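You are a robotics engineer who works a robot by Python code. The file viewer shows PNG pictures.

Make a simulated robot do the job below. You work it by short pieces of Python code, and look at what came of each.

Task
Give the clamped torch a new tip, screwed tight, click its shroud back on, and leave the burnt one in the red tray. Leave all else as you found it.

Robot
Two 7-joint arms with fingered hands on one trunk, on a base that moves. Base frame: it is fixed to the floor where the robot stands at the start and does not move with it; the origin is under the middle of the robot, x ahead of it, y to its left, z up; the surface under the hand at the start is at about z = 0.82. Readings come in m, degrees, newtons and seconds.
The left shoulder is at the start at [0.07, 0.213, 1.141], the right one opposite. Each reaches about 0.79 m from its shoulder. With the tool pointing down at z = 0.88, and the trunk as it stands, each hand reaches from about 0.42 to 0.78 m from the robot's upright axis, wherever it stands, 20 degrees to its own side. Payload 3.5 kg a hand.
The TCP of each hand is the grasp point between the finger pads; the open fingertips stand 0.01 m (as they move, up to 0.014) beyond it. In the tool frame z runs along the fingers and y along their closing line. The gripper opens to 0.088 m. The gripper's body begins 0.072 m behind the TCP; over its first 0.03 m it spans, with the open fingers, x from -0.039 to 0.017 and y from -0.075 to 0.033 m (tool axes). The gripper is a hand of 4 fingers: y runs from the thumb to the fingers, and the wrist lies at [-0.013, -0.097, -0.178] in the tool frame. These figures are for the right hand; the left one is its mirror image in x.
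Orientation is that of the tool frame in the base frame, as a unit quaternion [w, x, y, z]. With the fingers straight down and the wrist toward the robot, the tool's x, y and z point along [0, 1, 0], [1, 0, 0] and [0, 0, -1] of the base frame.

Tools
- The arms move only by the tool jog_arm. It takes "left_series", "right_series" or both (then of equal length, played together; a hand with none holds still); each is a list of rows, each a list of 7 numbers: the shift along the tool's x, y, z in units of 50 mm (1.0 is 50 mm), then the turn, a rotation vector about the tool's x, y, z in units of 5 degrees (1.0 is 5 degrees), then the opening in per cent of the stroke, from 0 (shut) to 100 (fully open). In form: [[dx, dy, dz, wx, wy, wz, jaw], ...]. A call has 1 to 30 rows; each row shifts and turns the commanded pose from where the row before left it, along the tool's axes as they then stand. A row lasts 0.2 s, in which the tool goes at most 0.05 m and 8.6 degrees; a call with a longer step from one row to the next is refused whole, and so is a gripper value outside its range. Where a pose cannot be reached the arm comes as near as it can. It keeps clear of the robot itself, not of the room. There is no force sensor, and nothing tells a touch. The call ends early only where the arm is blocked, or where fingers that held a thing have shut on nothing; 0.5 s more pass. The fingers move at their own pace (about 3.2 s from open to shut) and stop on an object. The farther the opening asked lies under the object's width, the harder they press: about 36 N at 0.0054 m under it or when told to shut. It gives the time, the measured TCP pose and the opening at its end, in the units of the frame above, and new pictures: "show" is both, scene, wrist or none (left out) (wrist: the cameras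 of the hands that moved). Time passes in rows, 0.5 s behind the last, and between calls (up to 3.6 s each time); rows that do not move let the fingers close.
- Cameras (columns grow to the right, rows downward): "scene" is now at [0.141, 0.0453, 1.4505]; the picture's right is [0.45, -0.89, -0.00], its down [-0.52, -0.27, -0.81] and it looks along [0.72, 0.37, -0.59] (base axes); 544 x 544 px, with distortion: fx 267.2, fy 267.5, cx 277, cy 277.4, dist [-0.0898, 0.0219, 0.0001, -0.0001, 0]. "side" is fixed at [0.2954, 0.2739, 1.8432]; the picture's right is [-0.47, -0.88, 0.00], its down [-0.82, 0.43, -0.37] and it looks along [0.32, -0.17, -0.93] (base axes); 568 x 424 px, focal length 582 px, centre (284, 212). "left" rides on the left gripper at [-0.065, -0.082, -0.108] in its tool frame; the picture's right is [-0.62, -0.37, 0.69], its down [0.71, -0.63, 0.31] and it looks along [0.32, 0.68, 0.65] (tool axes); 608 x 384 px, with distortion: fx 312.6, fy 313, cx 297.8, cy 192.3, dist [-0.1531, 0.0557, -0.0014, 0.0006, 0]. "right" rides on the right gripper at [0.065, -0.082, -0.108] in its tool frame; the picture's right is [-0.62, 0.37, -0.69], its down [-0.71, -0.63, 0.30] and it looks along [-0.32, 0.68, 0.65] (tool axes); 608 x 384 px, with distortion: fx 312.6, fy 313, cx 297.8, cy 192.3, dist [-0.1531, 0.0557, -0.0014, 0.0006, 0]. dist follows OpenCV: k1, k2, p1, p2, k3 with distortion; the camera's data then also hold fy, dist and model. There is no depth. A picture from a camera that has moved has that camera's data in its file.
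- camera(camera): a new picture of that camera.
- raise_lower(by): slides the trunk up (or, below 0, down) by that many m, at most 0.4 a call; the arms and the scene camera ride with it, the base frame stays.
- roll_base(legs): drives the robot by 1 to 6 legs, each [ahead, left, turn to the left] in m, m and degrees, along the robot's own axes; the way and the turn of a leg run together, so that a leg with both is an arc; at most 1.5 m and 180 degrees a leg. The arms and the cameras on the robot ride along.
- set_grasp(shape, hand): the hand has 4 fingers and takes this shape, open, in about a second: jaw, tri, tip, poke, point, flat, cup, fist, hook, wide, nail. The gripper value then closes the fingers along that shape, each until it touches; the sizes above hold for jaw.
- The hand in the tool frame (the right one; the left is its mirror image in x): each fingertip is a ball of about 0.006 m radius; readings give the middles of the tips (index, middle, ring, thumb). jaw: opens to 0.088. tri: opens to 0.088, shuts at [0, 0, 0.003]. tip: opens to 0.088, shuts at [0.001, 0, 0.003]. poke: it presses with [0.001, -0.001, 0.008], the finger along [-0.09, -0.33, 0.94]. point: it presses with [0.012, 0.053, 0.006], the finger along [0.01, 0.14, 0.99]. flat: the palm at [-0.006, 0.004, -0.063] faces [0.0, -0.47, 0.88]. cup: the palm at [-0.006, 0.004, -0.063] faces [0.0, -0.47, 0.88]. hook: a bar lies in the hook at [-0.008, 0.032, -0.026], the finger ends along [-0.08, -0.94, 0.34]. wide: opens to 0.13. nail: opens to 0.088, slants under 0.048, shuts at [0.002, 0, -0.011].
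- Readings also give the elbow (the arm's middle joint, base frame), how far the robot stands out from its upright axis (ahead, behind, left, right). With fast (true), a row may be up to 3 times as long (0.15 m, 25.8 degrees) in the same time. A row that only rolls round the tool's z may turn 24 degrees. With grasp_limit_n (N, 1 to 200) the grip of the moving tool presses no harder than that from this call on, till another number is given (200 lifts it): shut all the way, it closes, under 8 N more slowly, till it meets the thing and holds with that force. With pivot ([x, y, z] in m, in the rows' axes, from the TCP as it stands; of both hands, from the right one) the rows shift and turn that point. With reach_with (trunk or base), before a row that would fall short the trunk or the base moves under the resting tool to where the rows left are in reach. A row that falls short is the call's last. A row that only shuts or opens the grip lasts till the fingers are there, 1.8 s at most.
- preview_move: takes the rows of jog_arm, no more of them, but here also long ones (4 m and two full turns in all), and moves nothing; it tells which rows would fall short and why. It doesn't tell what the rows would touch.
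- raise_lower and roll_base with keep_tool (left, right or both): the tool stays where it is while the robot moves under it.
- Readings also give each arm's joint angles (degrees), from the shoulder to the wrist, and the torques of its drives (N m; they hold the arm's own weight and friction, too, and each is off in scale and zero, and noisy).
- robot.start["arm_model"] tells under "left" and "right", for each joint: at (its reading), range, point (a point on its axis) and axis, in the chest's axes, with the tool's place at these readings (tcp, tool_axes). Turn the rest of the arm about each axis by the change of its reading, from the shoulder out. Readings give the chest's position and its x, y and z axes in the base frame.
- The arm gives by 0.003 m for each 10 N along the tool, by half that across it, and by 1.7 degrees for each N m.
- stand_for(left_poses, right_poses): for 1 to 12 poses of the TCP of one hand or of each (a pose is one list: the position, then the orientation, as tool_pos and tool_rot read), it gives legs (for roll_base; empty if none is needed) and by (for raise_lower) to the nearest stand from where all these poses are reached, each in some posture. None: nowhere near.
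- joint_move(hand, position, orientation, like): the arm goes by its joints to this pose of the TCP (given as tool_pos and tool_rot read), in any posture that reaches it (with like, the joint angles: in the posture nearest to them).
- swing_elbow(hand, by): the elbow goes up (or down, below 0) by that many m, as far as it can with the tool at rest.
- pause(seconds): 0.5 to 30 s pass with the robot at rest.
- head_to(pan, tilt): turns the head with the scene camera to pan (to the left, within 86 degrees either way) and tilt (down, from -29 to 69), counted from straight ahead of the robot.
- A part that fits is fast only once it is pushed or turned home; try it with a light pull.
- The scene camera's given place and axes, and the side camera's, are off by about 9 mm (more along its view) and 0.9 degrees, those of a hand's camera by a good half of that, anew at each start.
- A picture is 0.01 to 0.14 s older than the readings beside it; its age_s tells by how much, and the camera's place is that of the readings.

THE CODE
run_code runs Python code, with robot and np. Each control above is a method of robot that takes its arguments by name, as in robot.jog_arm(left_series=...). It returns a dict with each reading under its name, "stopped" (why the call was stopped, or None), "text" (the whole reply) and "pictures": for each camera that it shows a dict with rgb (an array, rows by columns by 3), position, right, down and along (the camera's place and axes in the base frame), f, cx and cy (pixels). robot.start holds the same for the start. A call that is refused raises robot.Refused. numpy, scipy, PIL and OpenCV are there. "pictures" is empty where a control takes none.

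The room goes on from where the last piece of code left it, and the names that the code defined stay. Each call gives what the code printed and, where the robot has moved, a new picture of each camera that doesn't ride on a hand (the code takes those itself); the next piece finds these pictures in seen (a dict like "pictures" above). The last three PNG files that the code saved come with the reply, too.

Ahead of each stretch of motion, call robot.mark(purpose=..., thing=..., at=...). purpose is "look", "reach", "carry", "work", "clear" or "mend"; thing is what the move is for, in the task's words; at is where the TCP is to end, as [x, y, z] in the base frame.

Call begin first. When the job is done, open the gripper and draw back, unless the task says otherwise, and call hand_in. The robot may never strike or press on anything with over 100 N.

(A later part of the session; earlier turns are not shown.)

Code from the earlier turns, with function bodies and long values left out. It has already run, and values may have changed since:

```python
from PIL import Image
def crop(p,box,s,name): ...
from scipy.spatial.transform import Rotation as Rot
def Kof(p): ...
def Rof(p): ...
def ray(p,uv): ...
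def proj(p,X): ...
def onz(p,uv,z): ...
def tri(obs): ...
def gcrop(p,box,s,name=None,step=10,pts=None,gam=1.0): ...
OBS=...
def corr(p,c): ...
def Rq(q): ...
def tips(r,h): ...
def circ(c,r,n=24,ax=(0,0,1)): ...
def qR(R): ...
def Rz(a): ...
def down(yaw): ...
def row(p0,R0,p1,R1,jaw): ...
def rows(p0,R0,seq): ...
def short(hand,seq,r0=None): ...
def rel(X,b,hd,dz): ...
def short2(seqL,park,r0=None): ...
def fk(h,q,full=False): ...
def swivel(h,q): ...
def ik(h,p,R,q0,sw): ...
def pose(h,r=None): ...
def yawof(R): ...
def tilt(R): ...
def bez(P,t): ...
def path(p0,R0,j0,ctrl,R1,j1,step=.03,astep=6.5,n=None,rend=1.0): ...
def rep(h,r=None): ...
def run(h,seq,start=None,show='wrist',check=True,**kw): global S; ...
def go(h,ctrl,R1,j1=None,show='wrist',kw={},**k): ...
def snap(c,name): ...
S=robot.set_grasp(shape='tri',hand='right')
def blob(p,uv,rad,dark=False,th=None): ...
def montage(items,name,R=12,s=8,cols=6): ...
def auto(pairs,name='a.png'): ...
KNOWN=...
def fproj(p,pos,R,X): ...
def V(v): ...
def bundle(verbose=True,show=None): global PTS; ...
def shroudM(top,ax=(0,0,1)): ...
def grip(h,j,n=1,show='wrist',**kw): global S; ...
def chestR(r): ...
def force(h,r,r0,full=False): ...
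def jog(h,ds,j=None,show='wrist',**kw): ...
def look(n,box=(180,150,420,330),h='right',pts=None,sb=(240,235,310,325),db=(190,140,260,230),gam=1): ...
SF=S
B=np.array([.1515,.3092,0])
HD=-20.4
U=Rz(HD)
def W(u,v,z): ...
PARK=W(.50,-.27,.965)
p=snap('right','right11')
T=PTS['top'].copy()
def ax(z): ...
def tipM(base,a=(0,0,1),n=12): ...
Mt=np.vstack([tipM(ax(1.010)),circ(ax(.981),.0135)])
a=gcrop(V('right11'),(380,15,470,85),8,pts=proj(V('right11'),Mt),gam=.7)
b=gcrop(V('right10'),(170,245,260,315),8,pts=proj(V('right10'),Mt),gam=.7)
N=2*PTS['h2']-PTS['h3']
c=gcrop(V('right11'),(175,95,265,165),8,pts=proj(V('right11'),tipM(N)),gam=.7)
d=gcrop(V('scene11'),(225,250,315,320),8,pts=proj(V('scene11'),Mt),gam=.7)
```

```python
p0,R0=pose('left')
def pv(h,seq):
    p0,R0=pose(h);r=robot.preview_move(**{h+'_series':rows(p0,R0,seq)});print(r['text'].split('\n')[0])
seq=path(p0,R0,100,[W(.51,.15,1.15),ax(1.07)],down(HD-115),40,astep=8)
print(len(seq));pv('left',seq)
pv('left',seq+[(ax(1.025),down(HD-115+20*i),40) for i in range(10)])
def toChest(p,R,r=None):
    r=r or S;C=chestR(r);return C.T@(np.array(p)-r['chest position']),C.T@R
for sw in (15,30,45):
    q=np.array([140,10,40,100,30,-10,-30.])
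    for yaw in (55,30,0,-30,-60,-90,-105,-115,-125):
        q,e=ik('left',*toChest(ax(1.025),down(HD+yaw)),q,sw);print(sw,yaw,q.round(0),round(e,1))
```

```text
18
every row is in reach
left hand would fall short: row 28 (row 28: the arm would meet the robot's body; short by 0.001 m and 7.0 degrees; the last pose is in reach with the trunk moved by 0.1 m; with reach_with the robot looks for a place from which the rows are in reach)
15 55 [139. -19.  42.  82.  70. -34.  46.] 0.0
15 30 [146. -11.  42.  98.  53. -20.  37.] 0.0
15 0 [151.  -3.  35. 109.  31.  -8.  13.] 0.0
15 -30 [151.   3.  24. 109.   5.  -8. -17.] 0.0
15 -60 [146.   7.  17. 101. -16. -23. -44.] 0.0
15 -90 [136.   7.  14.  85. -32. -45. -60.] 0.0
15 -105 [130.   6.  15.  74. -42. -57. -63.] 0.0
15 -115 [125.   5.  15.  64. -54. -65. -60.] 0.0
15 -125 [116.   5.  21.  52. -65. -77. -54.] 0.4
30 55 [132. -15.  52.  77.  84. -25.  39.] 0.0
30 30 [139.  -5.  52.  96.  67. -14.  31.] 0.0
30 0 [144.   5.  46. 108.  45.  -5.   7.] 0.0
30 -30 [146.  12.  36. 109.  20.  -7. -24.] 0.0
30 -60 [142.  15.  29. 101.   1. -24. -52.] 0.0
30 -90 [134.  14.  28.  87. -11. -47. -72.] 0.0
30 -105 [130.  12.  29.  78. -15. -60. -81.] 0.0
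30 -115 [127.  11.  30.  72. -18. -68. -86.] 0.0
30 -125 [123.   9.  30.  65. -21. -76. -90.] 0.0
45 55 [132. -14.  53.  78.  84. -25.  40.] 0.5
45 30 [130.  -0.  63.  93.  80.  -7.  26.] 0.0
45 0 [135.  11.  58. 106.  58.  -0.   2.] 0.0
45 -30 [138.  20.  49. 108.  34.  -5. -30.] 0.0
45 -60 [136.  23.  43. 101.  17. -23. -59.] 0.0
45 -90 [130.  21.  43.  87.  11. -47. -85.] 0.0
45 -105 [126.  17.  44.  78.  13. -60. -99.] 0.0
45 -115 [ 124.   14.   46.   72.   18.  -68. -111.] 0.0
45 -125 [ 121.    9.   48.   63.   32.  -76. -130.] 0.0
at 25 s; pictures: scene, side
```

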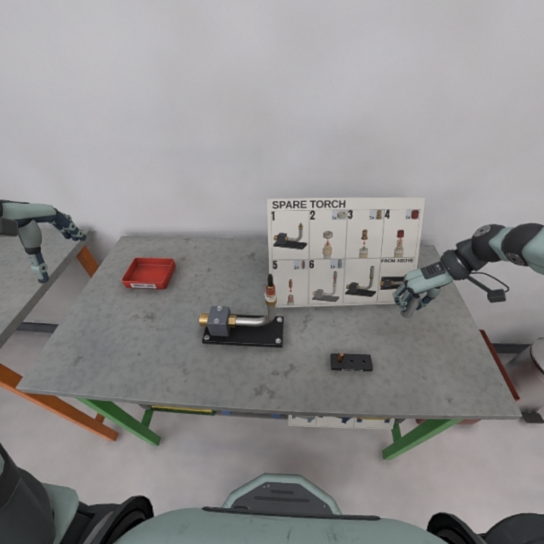

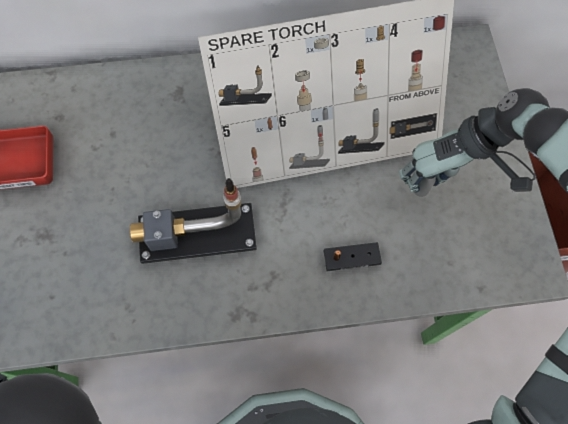

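```python
robot.mark(purpose='reach',thing='burnt tip',at=list(ax(1.025)))
S=robot.set_grasp(shape='tri',hand='left')
go('left',[W(.51,.12,1.15),ax(1.062)],down(HD-115),36,astep=7.5)
def snaps(n,cs=('left','right','scene','side')):
    for c in cs: snap(c,c+n)
snaps('12')
def lookL(n,pts=None,box=(230,190,430,340),rb=(380,0,500,80),gam=.7,name='a.png'):
    P_=np.vstack([tips(S,'left')[[0,1,3]]]+([] if pts is None else [pts]))
    a=gcrop(V('left'+n),box,5,step=20,pts=proj(V('left'+n),P_),gam=gam)
    b=gcrop(V('right'+n),rb,6,step=20,pts=proj(V('right'+n),P_),gam=gam)
    c_=proj(V('scene'+n),pose('left')[0]).astype(int)
    c=gcrop(V('scene'+n),(c_[0]-23,c_[1]-35,c_[0]+23,c_[1]+45),6,step=20,gam=gam)
    lo=np.hstack([b,c]);w=max(a.shape[1],lo.shape[1]);pad=lambda x:np.pad(x,((0,0),(0,w-x.shape[1]),(0,0)))
    Image.fromarray(np.vstack([pad(a),pad(lo)])).save(name)
def tipM(base,a=(0,0,1),n=12):
    a=np.array(a,float);return np.vstack([circ(base,.0058,n,a),circ(base+.023*a,.0058,n,a),circ(base+.031*a,.0035,n,a)])
Mt=np.vstack([tipM(ax(1.010)),circ(ax(.981),.0135)])
lookL('12',Mt)
gcrop(V('left12'),(0,0,608,384),2,'b.png',step=50,pts=proj(V('left12'),np.array([PTS[k] for k in ('sFR','sNR','h2','h3','ntop','bFR','bFL','cardBL')])))
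```

```text
left t 31.3 stop None [0.6468 0.1726 1.0622] yaw -135.3 tilt [-0.17  0.19] open 0.0313 
  tips [[-0.0068, 0.0212, 0.0036], [0.0086, 0.0219, 0.003], [0.0209, -0.0056, -0.0472], [0.0007, -0.0222, 0.0028]] 
  q [125.2, 3.8, 13.1, 57.2, -70.6, -66.8, -42.5] tau [15.91, 0.48, 2.23, -4.49, -0.38, 0.33, -0.04]
at 31 s; pictures: scene, side, a.png, b.png
```

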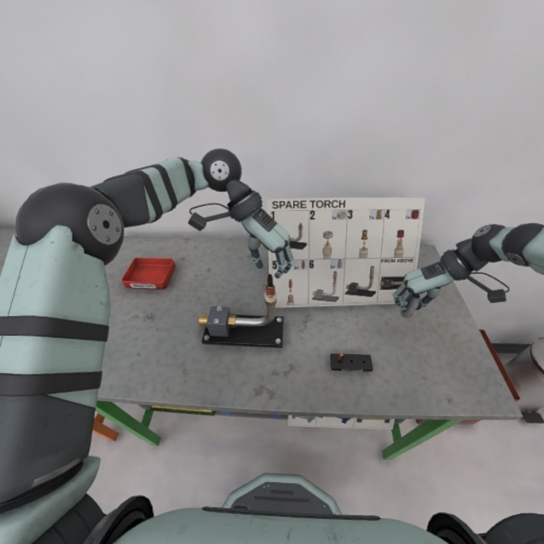

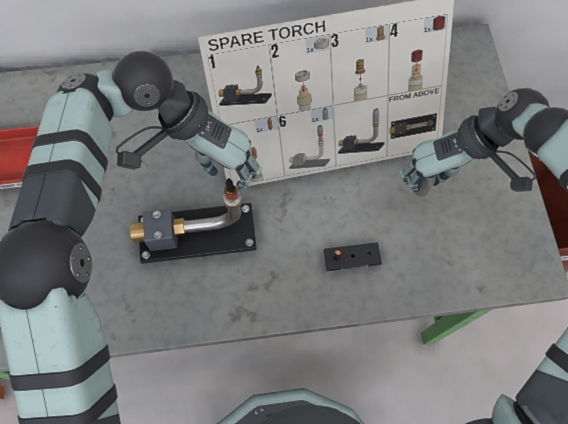

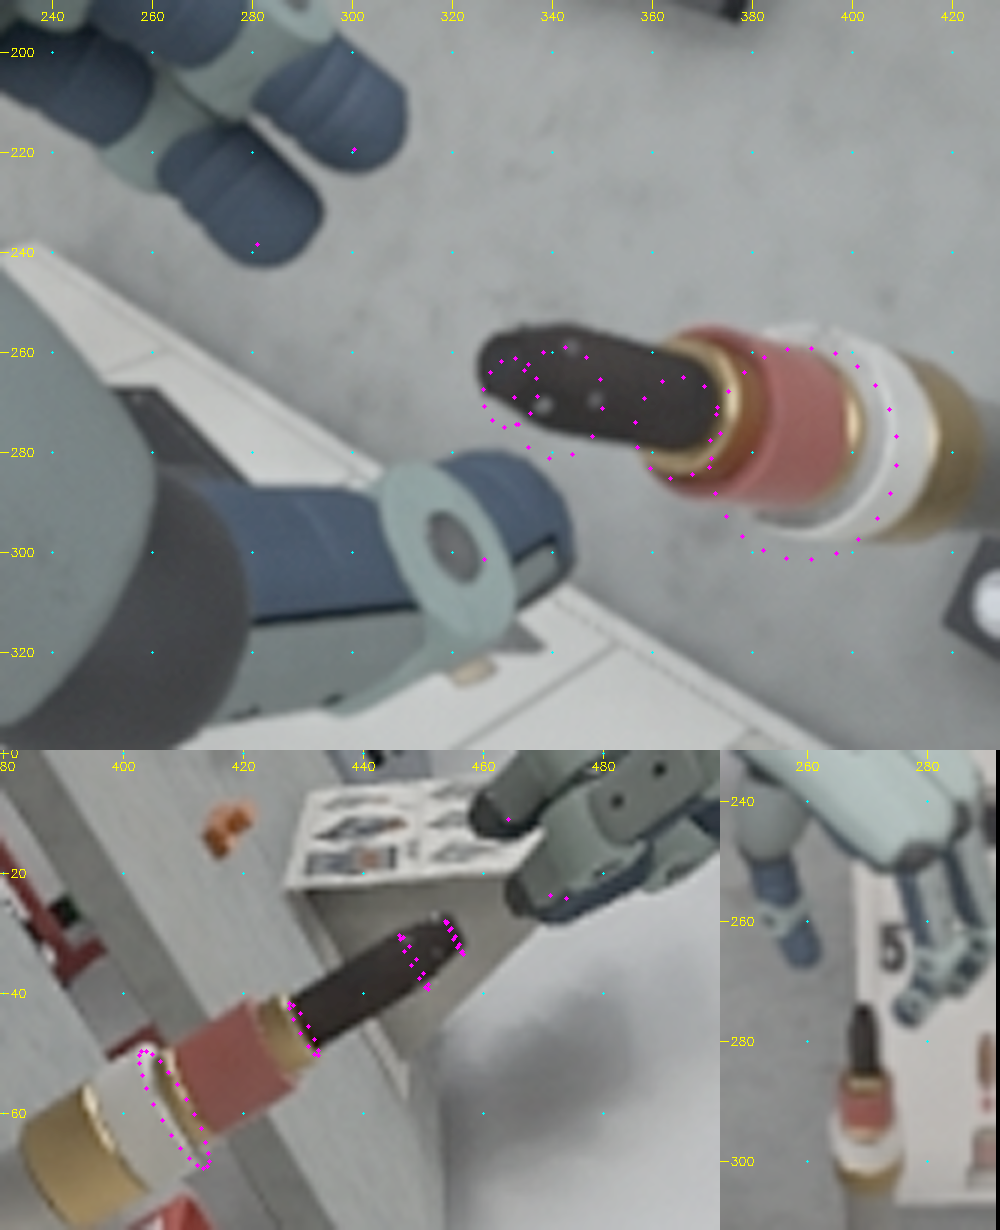

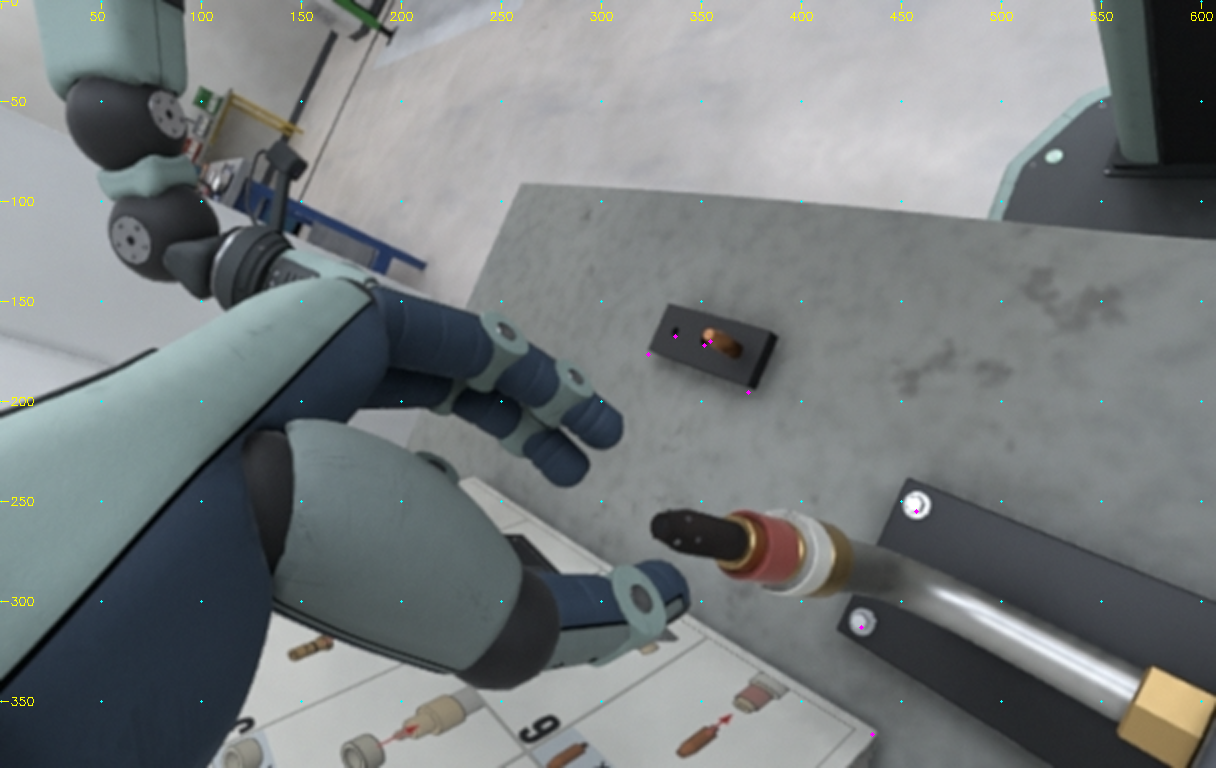

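```python
auto({'left12':['sFR','sNR'],'right12':['sFR','sNR','h2','h3'],'scene12':['sNR','sNL','h2','h3']},'c.png')
tl=tips(S,'left')
KNOWN=[(v,X,uv,(max(s,1.7) if v[:4] in('left','righ') else s)) for v,X,uv,s in KNOWN]
KNOWN+=[('left12',tl[0],(300.3,213.2),1.8),('left12',tl[1],(283,232),1.8),('scene12',tl[3],(259.2,264.7),.8)]
OBS['seat']={'left12':(365,270.6),'right10':tuple(proj(V('right10'),ax(1.010))+[-.3,0]),'right11':tuple(proj(V('right11'),ax(1.010))+[0,-.4]),'scene11':tuple(proj(V('scene11'),ax(1.010))+[.2,0])}
OBS['btop']={'left12':(330.8,263),'right10':tuple(proj(V('right10'),ax(1.040))+[.3,0]),'right11':(455.6,30.0)}
OBS['h3']['left12']=(337.2,165.2);OBS['ntop']['left12']=(353.6,166.8);OBS['ntop']['right11']=(238.3,111.7)
bundle(show=['top','seat','btop','ntop','h2','h3'])
A=PTS['seat'].copy();Mt=np.vstack([tipM(A),circ(A,.0075),circ(A-[0,0,.029],.0135)])
gcrop(V('left12'),(315,240,435,305),10,'a.png',pts=proj(V('left12'),Mt),gam=.7)
gcrop(V('left12'),(315,140,435,205),10,'b.png',pts=proj(V('left12'),np.array([PTS[k] for k in('h2','h3','ntop','bFR','bFL')])),gam=.7)
```

```text
sFR left12 [ 0.5 -2.7]; sNR left12 [ 0.3 -2.8]; sFR right12 [ 0.2 -0.2]; sNR right12 [-0.  -0.3]; h2 right12 [-0.2 -0. ]; h3 right12 [-0.  -0.1]; sNR scene12 [ 0.1 -0.1]; sNL scene12 [ 0.1 -0. ]; h2 scene12 [0.1 0.1]; h3 scene12 [0.2 0. ]; 
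side [-1.5 -0.7  2.9] [-0.52  0.67 -0.05] [3.1 3.4 2.1]
scene [ -6.5   8.6 -13.8] [-0.07  0.1   0.3 ] [2.  1.7 1.3]
left [ 2.4 -0.7  5.6] [-0.36 -0.43  0.14] [0.7 0.8 1.1]
right [-3.2 -2.5 -9.3] [ 0.54 -0.41  0.16] [0.6 0.7 0.7]
top [0.6479 0.1726 1.046 ] [1.  0.4 1.2]
h2 [0.5014 0.0139 0.8328] [0.5 0.6 0.9]
h3 [ 0.4908 -0.0142  0.833 ] [0.5 0.6 0.9]
ntop [0.5121 0.0416 0.8648] [0.6 0.6 0.8]
seat [0.6477 0.1727 1.01  ] [0.5 0.5 0.8]
btop [0.6476 0.1725 1.0412] [0.5 0.5 0.7]
[('K', 'left0', [0.2, -1.4]), ('K', 'left0', [-0.7, -1.3]), ('K', 'left12', [0.2, 1.9]), ('K', 'left12', [-2.0, 2.1]), ('K', 'right0', [-1.5, 0.6])]
at 31 s; pictures: c.png, a.png, b.png
```

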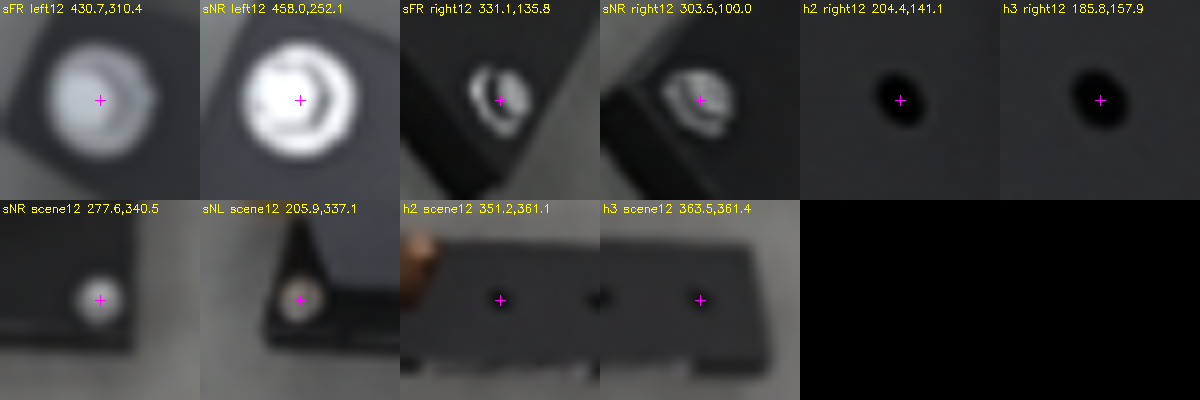

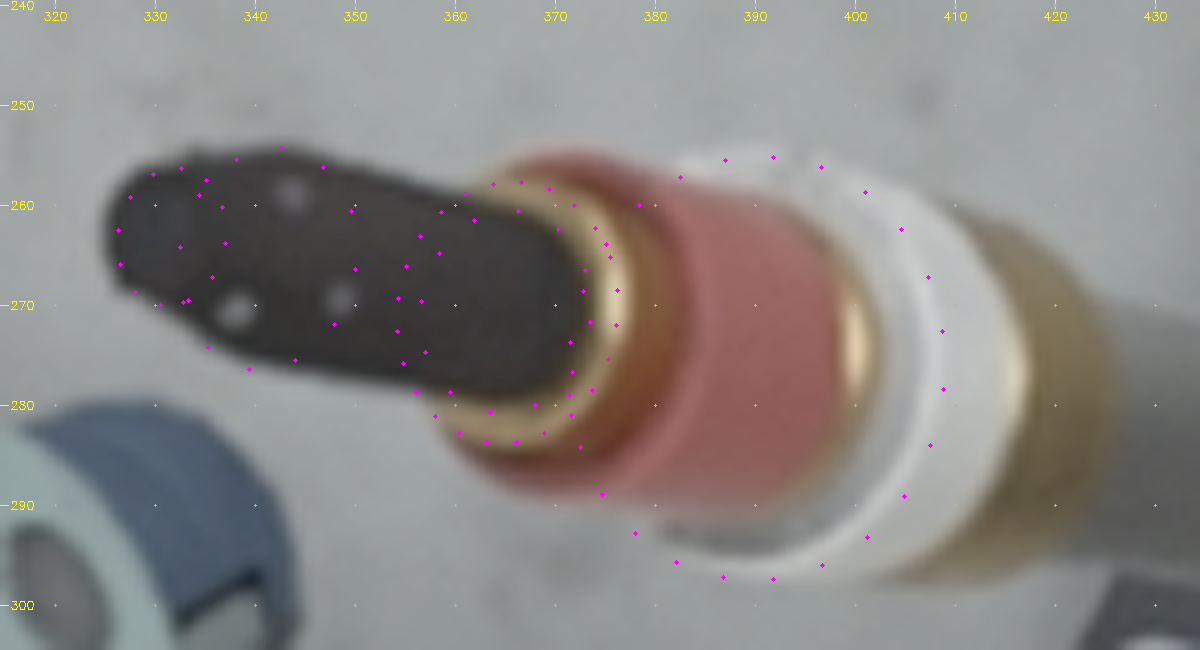

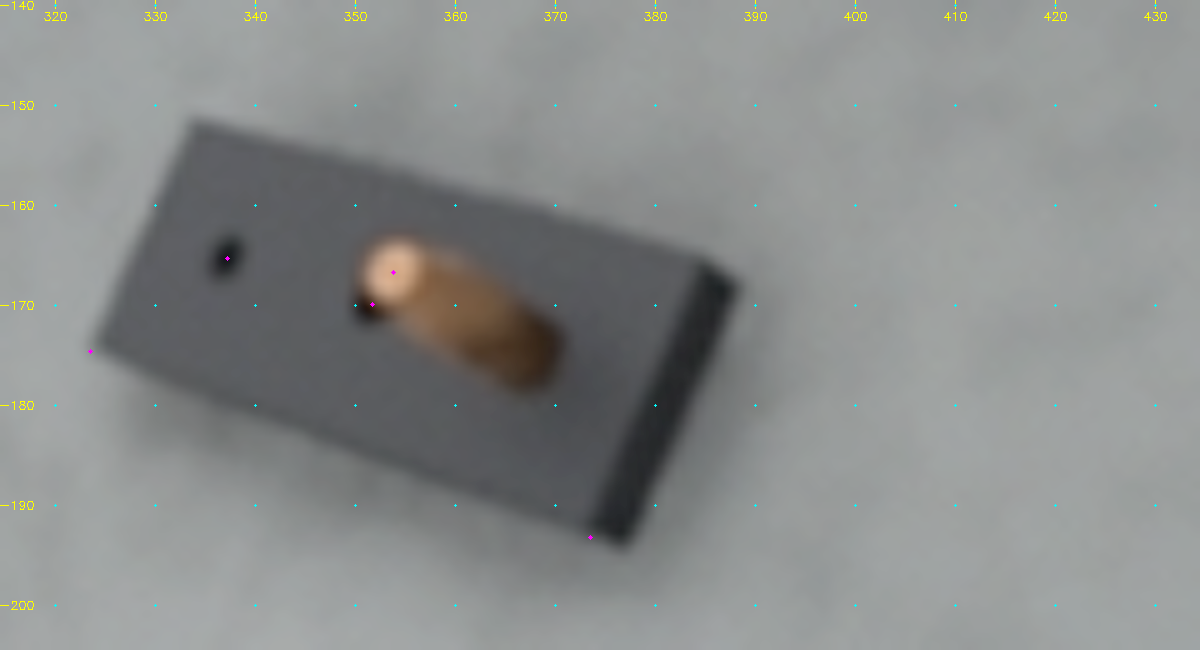

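```python
OFF=np.array([.0003,.0012,0])
def tcp_at(axis,z,yaw):
    p=np.array([axis[0],axis[1],z])-down(yaw)@OFF;return p
go('left',[tcp_at(A,1.025,HD-115)],down(HD-115),28,step=.015)
SF=S;p_,R_=pose('left');print((A-p_)@R_)
snaps('13');lookL('13',Mt,name='b.png')
grip('left',0,grasp_limit_n=16)
print(force('left',S,SF))
snaps('14');lookL('14',Mt)
```

```text
left t 32.4 stop None [0.6476 0.1749 1.0251] yaw -135.8 tilt [0.41 0.08] open 0.024 
  tips [[-0.0082, 0.0173, 0.0028], [0.0074, 0.018, 0.0033], [0.0209, -0.0056, -0.0472], [0.0004, -0.0185, 0.0037]] 
  q [123.9, 0.6, 5.4, 60.0, -71.1, -59.3, -48.1] tau [15.27, 0.38, 1.4, -4.85, -0.32, 0.38, -0.07]
[0.00154046 0.00156046 0.01505648]
left t 34.1 stop None [0.6476 0.1753 1.025 ] yaw -135.8 tilt [0.41 0.08] open 0.0041 
  tips [[-0.0067, 0.0069, 0.0029], [0.0089, 0.0091, 0.0037], [0.0214, -0.0064, -0.0502], [-0.0001, -0.0069, 0.0019]] 
  q [123.8, 0.6, 5.4, 59.9, -71.1, -59.3, -48.2] tau [15.43, 1.1, 1.9, -5.03, -0.31, 0.41, -0.03]
[-0.19 -0.07 -0.84]
at 34 s; pictures: scene, side, b.png, a.png
```

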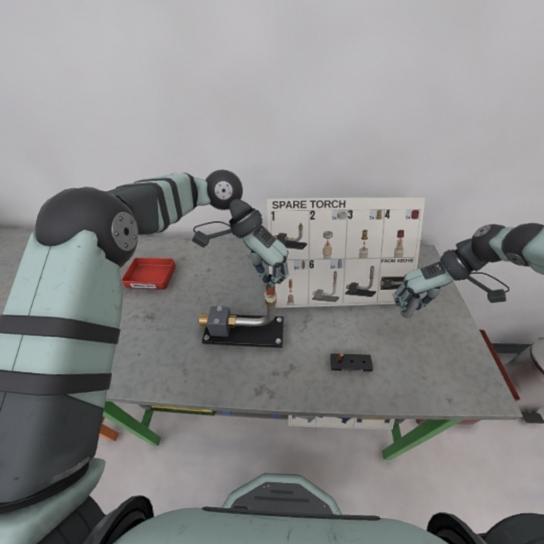

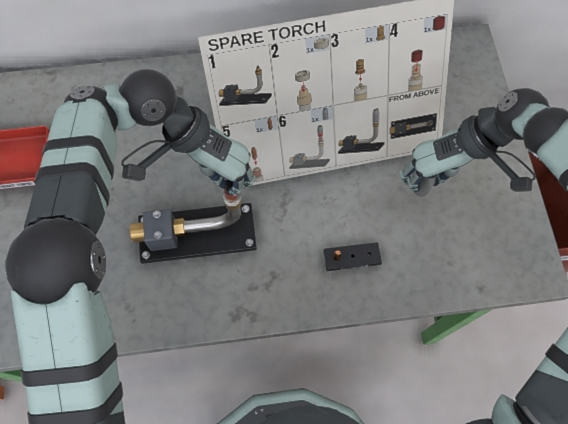

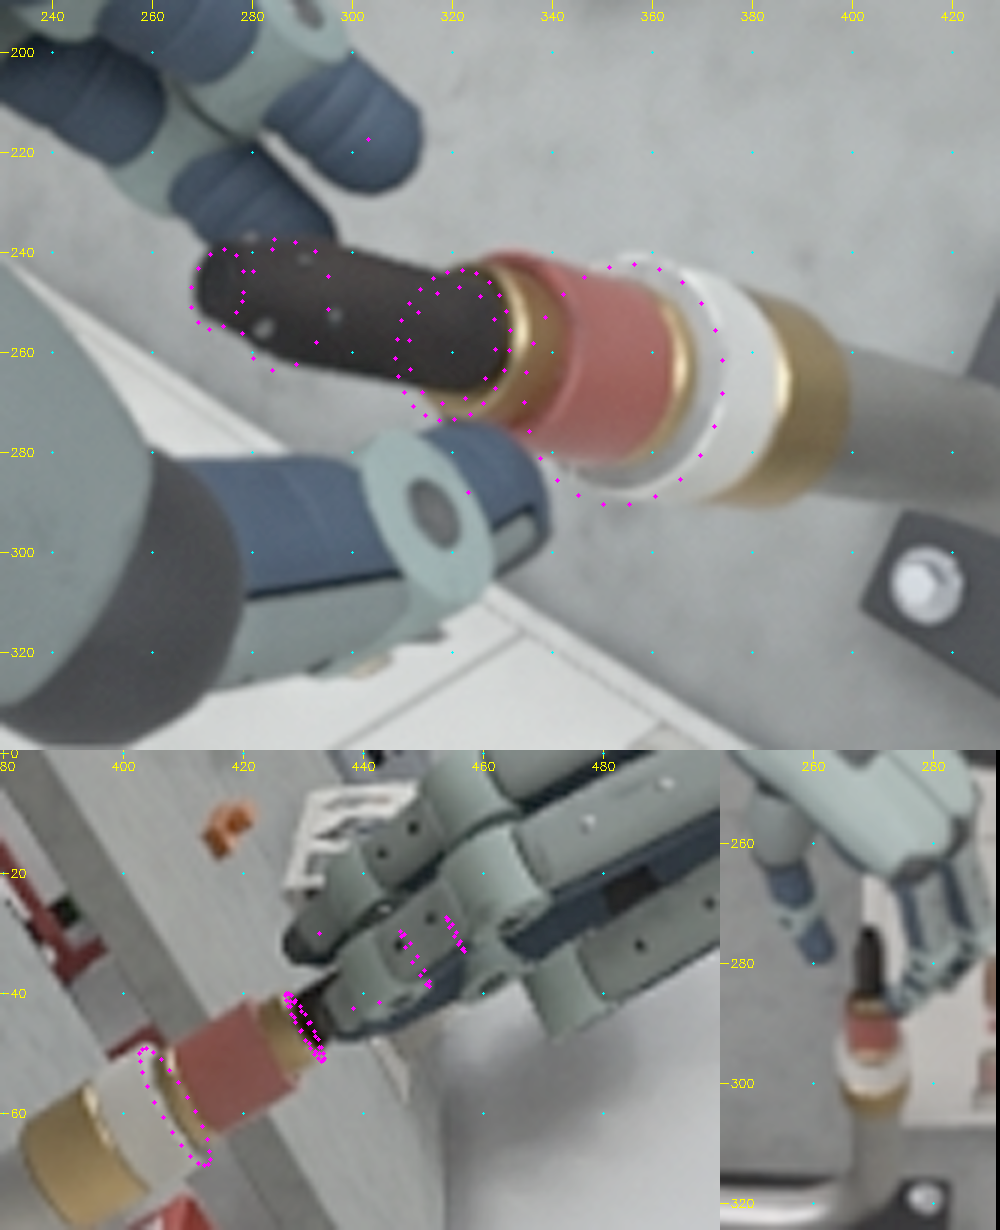

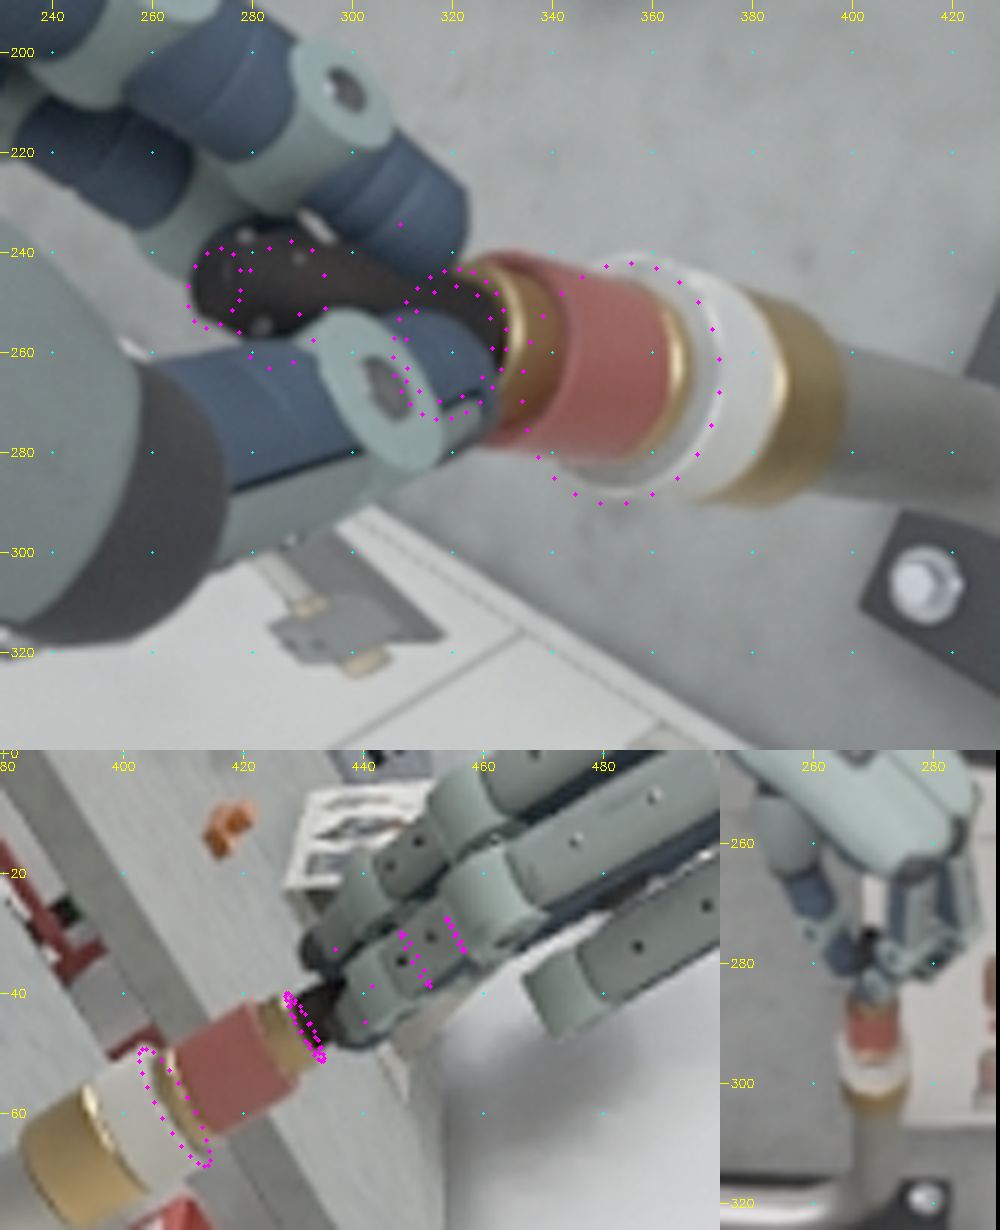

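```python
def rollseq(p0,R0,axis,ang,dz=0,jaw=0,st=15,shift=(0,0,0)):
    n=int(np.ceil(abs(ang)/st));c=np.array([axis[0],axis[1],0]);out=[]
    for i in range(1,n+1):
        s=i/n;Q=Rz(ang*s);out.append((c+Q@(p0-c)+[0,0,dz*s]+np.array(shift)*s,Q@R0,jaw))
    return out
robot.mark(purpose='work',thing='burnt tip',at=list(ax(1.026)))
run('left',rollseq(*pose('left'),A,45,dz=.0002,st=9))
print(force('left',S,SF));p_,R_=pose('left');print((A-p_)@R_)
snaps('15');lookL('15',Mt)
```

```text
left t 35.5 stop None [0.6446 0.1748 1.0258] yaw -90.2 tilt [ 0.34 -0.23] open 0.0032 
  tips [[-0.0072, 0.0064, 0.0011], [0.007, 0.0093, 0.0034], [0.0208, -0.0028, -0.0548], [0.0, -0.0085, 0.0022]] 
  q [145.0, -9.0, -5.6, 95.6, -49.2, -22.1, -37.4] tau [11.54, 1.4, 0.36, -3.59, -0.83, -0.01, 0.08]
[ 2.58 -0.12  2.58]
[0.00297562 0.00199677 0.01578562]
at 36 s; pictures: scene, side, a.png
```

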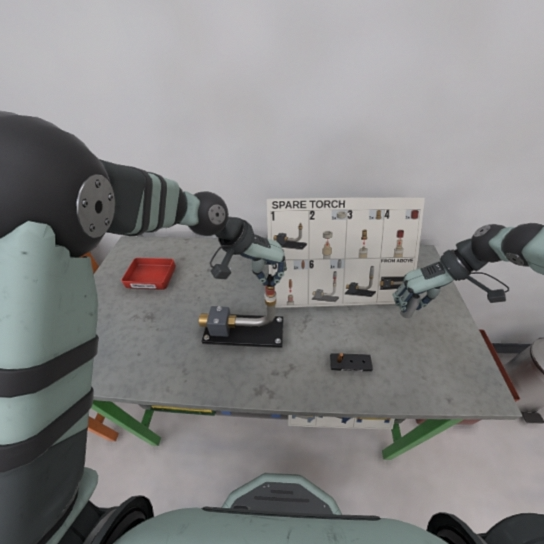

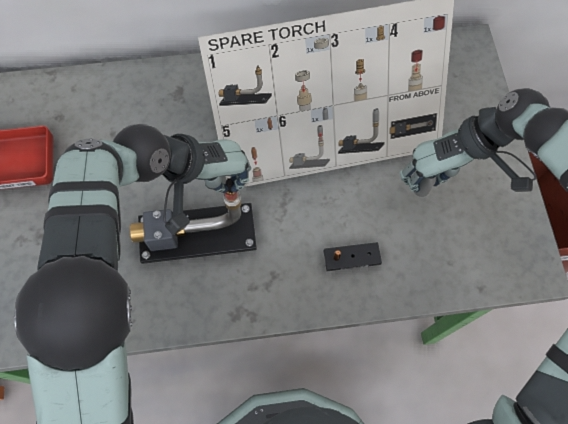

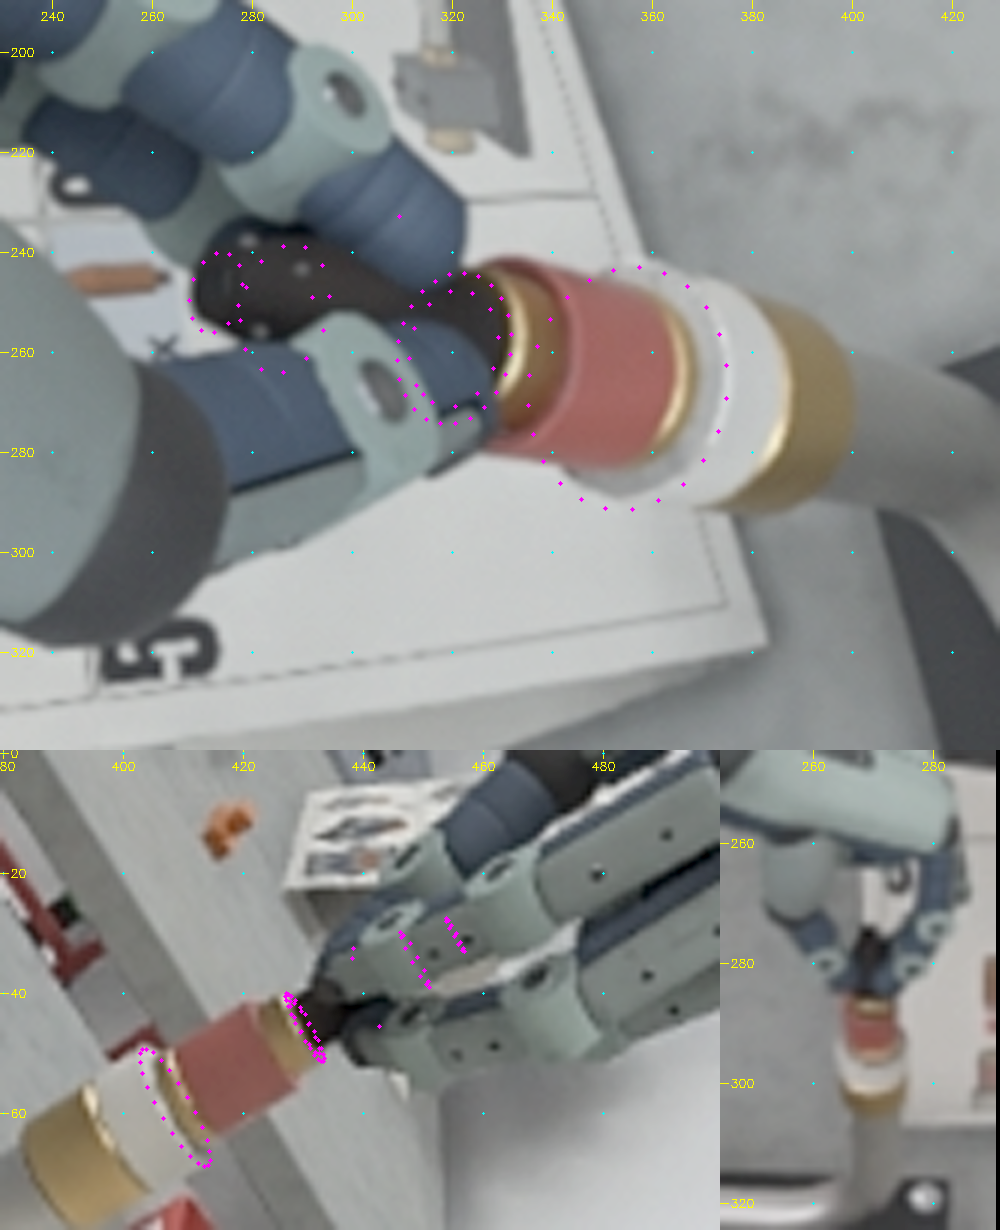

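```python
run('left',rollseq(*pose('left'),A,112,dz=.0007,st=14))
p_,R_=pose('left');print((A-p_)@R_);print([(k,v) for k,v in S.items() if 'allow' in k or 'elbow' in k or 'chest p' in k])
snaps('16');lookL('16',Mt)
```

```text
left t 38.6 stop None [0.6444 0.1693 1.0271] yaw 21.6 tilt [0.07 0.92] open 0.0036 
  tips [[-0.0066, 0.0054, 0.0033], [0.0096, 0.0077, 0.0037], [0.0208, -0.0028, -0.0548], [-0.0012, -0.0069, 0.0023]] 
  q [141.1, -13.7, 47.0, 90.5, 67.5, -24.9, 39.9] tau [11.57, 5.05, 1.95, -5.31, 0.36, 0.83, 0.05]
[0.00173871 0.00417404 0.01711634]
[('left_elbow', [0.4383, 0.3348, 1.3499]), ('right_elbow', [0.2489, -0.1525, 1.2859]), ("left joints allow a turn about the tool's z of", [220.0, 0.0]), ('chest position', [0.1537, 0.3046, 1.1404])]
at 39 s; pictures: scene, side, a.png
```

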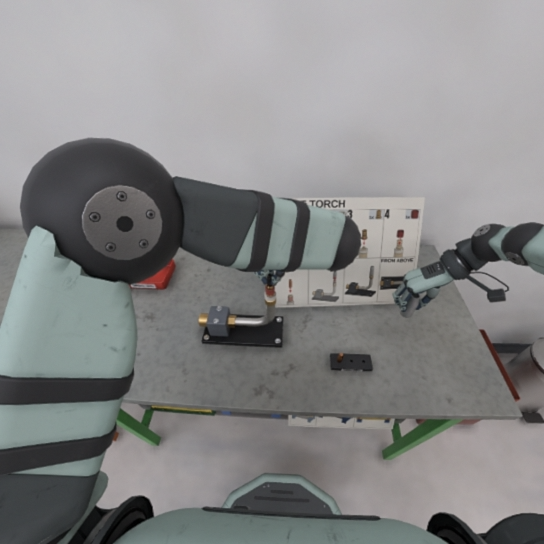

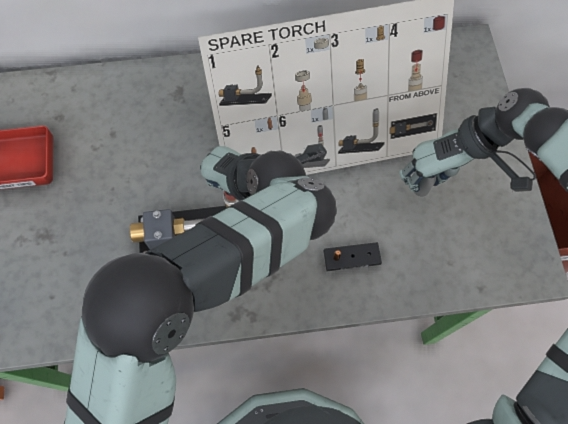

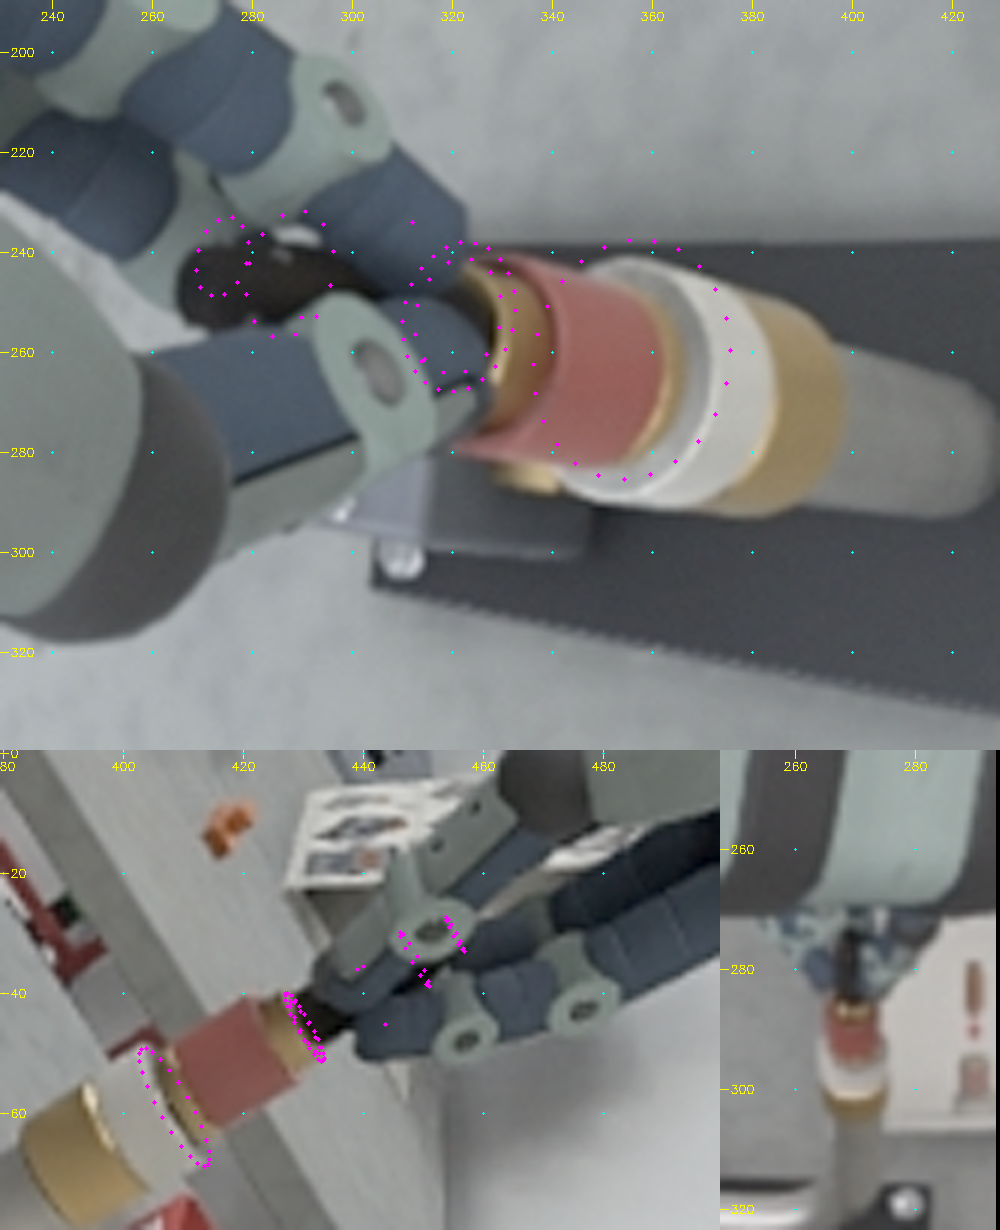

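```python
def windseq(axis,z1,yaw1,jaw,st=22,off=None,h='left',yaw0=None):
    off=OFF if off is None else off
    p0,R0=pose(h);y0=yawof(R0) if yaw0 is None else yaw0
    if y0>90:y0-=360
    n=int(np.ceil(abs(yaw1-y0)/st));o0=down(y0).T@(np.array([axis[0],axis[1],p0[2]])-p0)
    e=Rot.from_matrix(down(y0).T@R0).as_rotvec();out=[]
    for i in range(1,n+1):
        s=i/n;y=y0+(yaw1-y0)*s
        out.append((np.array([axis[0],axis[1],p0[2]+(z1-p0[2])*s])-down(y)@(o0+(off-o0)*s),down(y)@Rot.from_rotvec(e*(1-s)).as_matrix(),jaw))
    return out
p_,R_=pose('left')
run('left',[(p_,R_,24)]+windseq(A,1.026,HD-130,24))
SF=S;p_,R_=pose('left');print((A-p_)@R_)
snaps('17');lookL('17',Mt)
a=gcrop(V('left15'),(280,150,608,384),3,step=50,pts=proj(V('left15'),np.array([PTS[k] for k in ('sFR','sNR','sNL','cN','cF','cardBL')])))
b=gcrop(V('left16'),(280,150,608,384),3,step=50,pts=proj(V('left16'),np.array([PTS[k] for k in ('sFR','sNR','sNL','cN','cF','cardBL')])))
Image.fromarray(np.vstack([a,b])).save('b.png')
```

```text
left t 42.6 stop None [0.6514 0.1713 1.0253] yaw -150.6 tilt [-0.31 -0.08] open 0.0206 
  tips [[-0.0065, 0.0157, 0.0027], [0.0073, 0.0168, 0.003], [0.0209, -0.0063, -0.047], [-0.0004, -0.0171, 0.0033]] 
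  q [122.4, 8.1, 33.7, 63.5, -12.3, -80.7, -100.4] tau [15.36, 0.49, 3.8, -4.58, -0.32, -0.13, 0.01]
[-0.00305845  0.00247029  0.01527753]
at 43 s; pictures: scene, side, a.png, b.png
```

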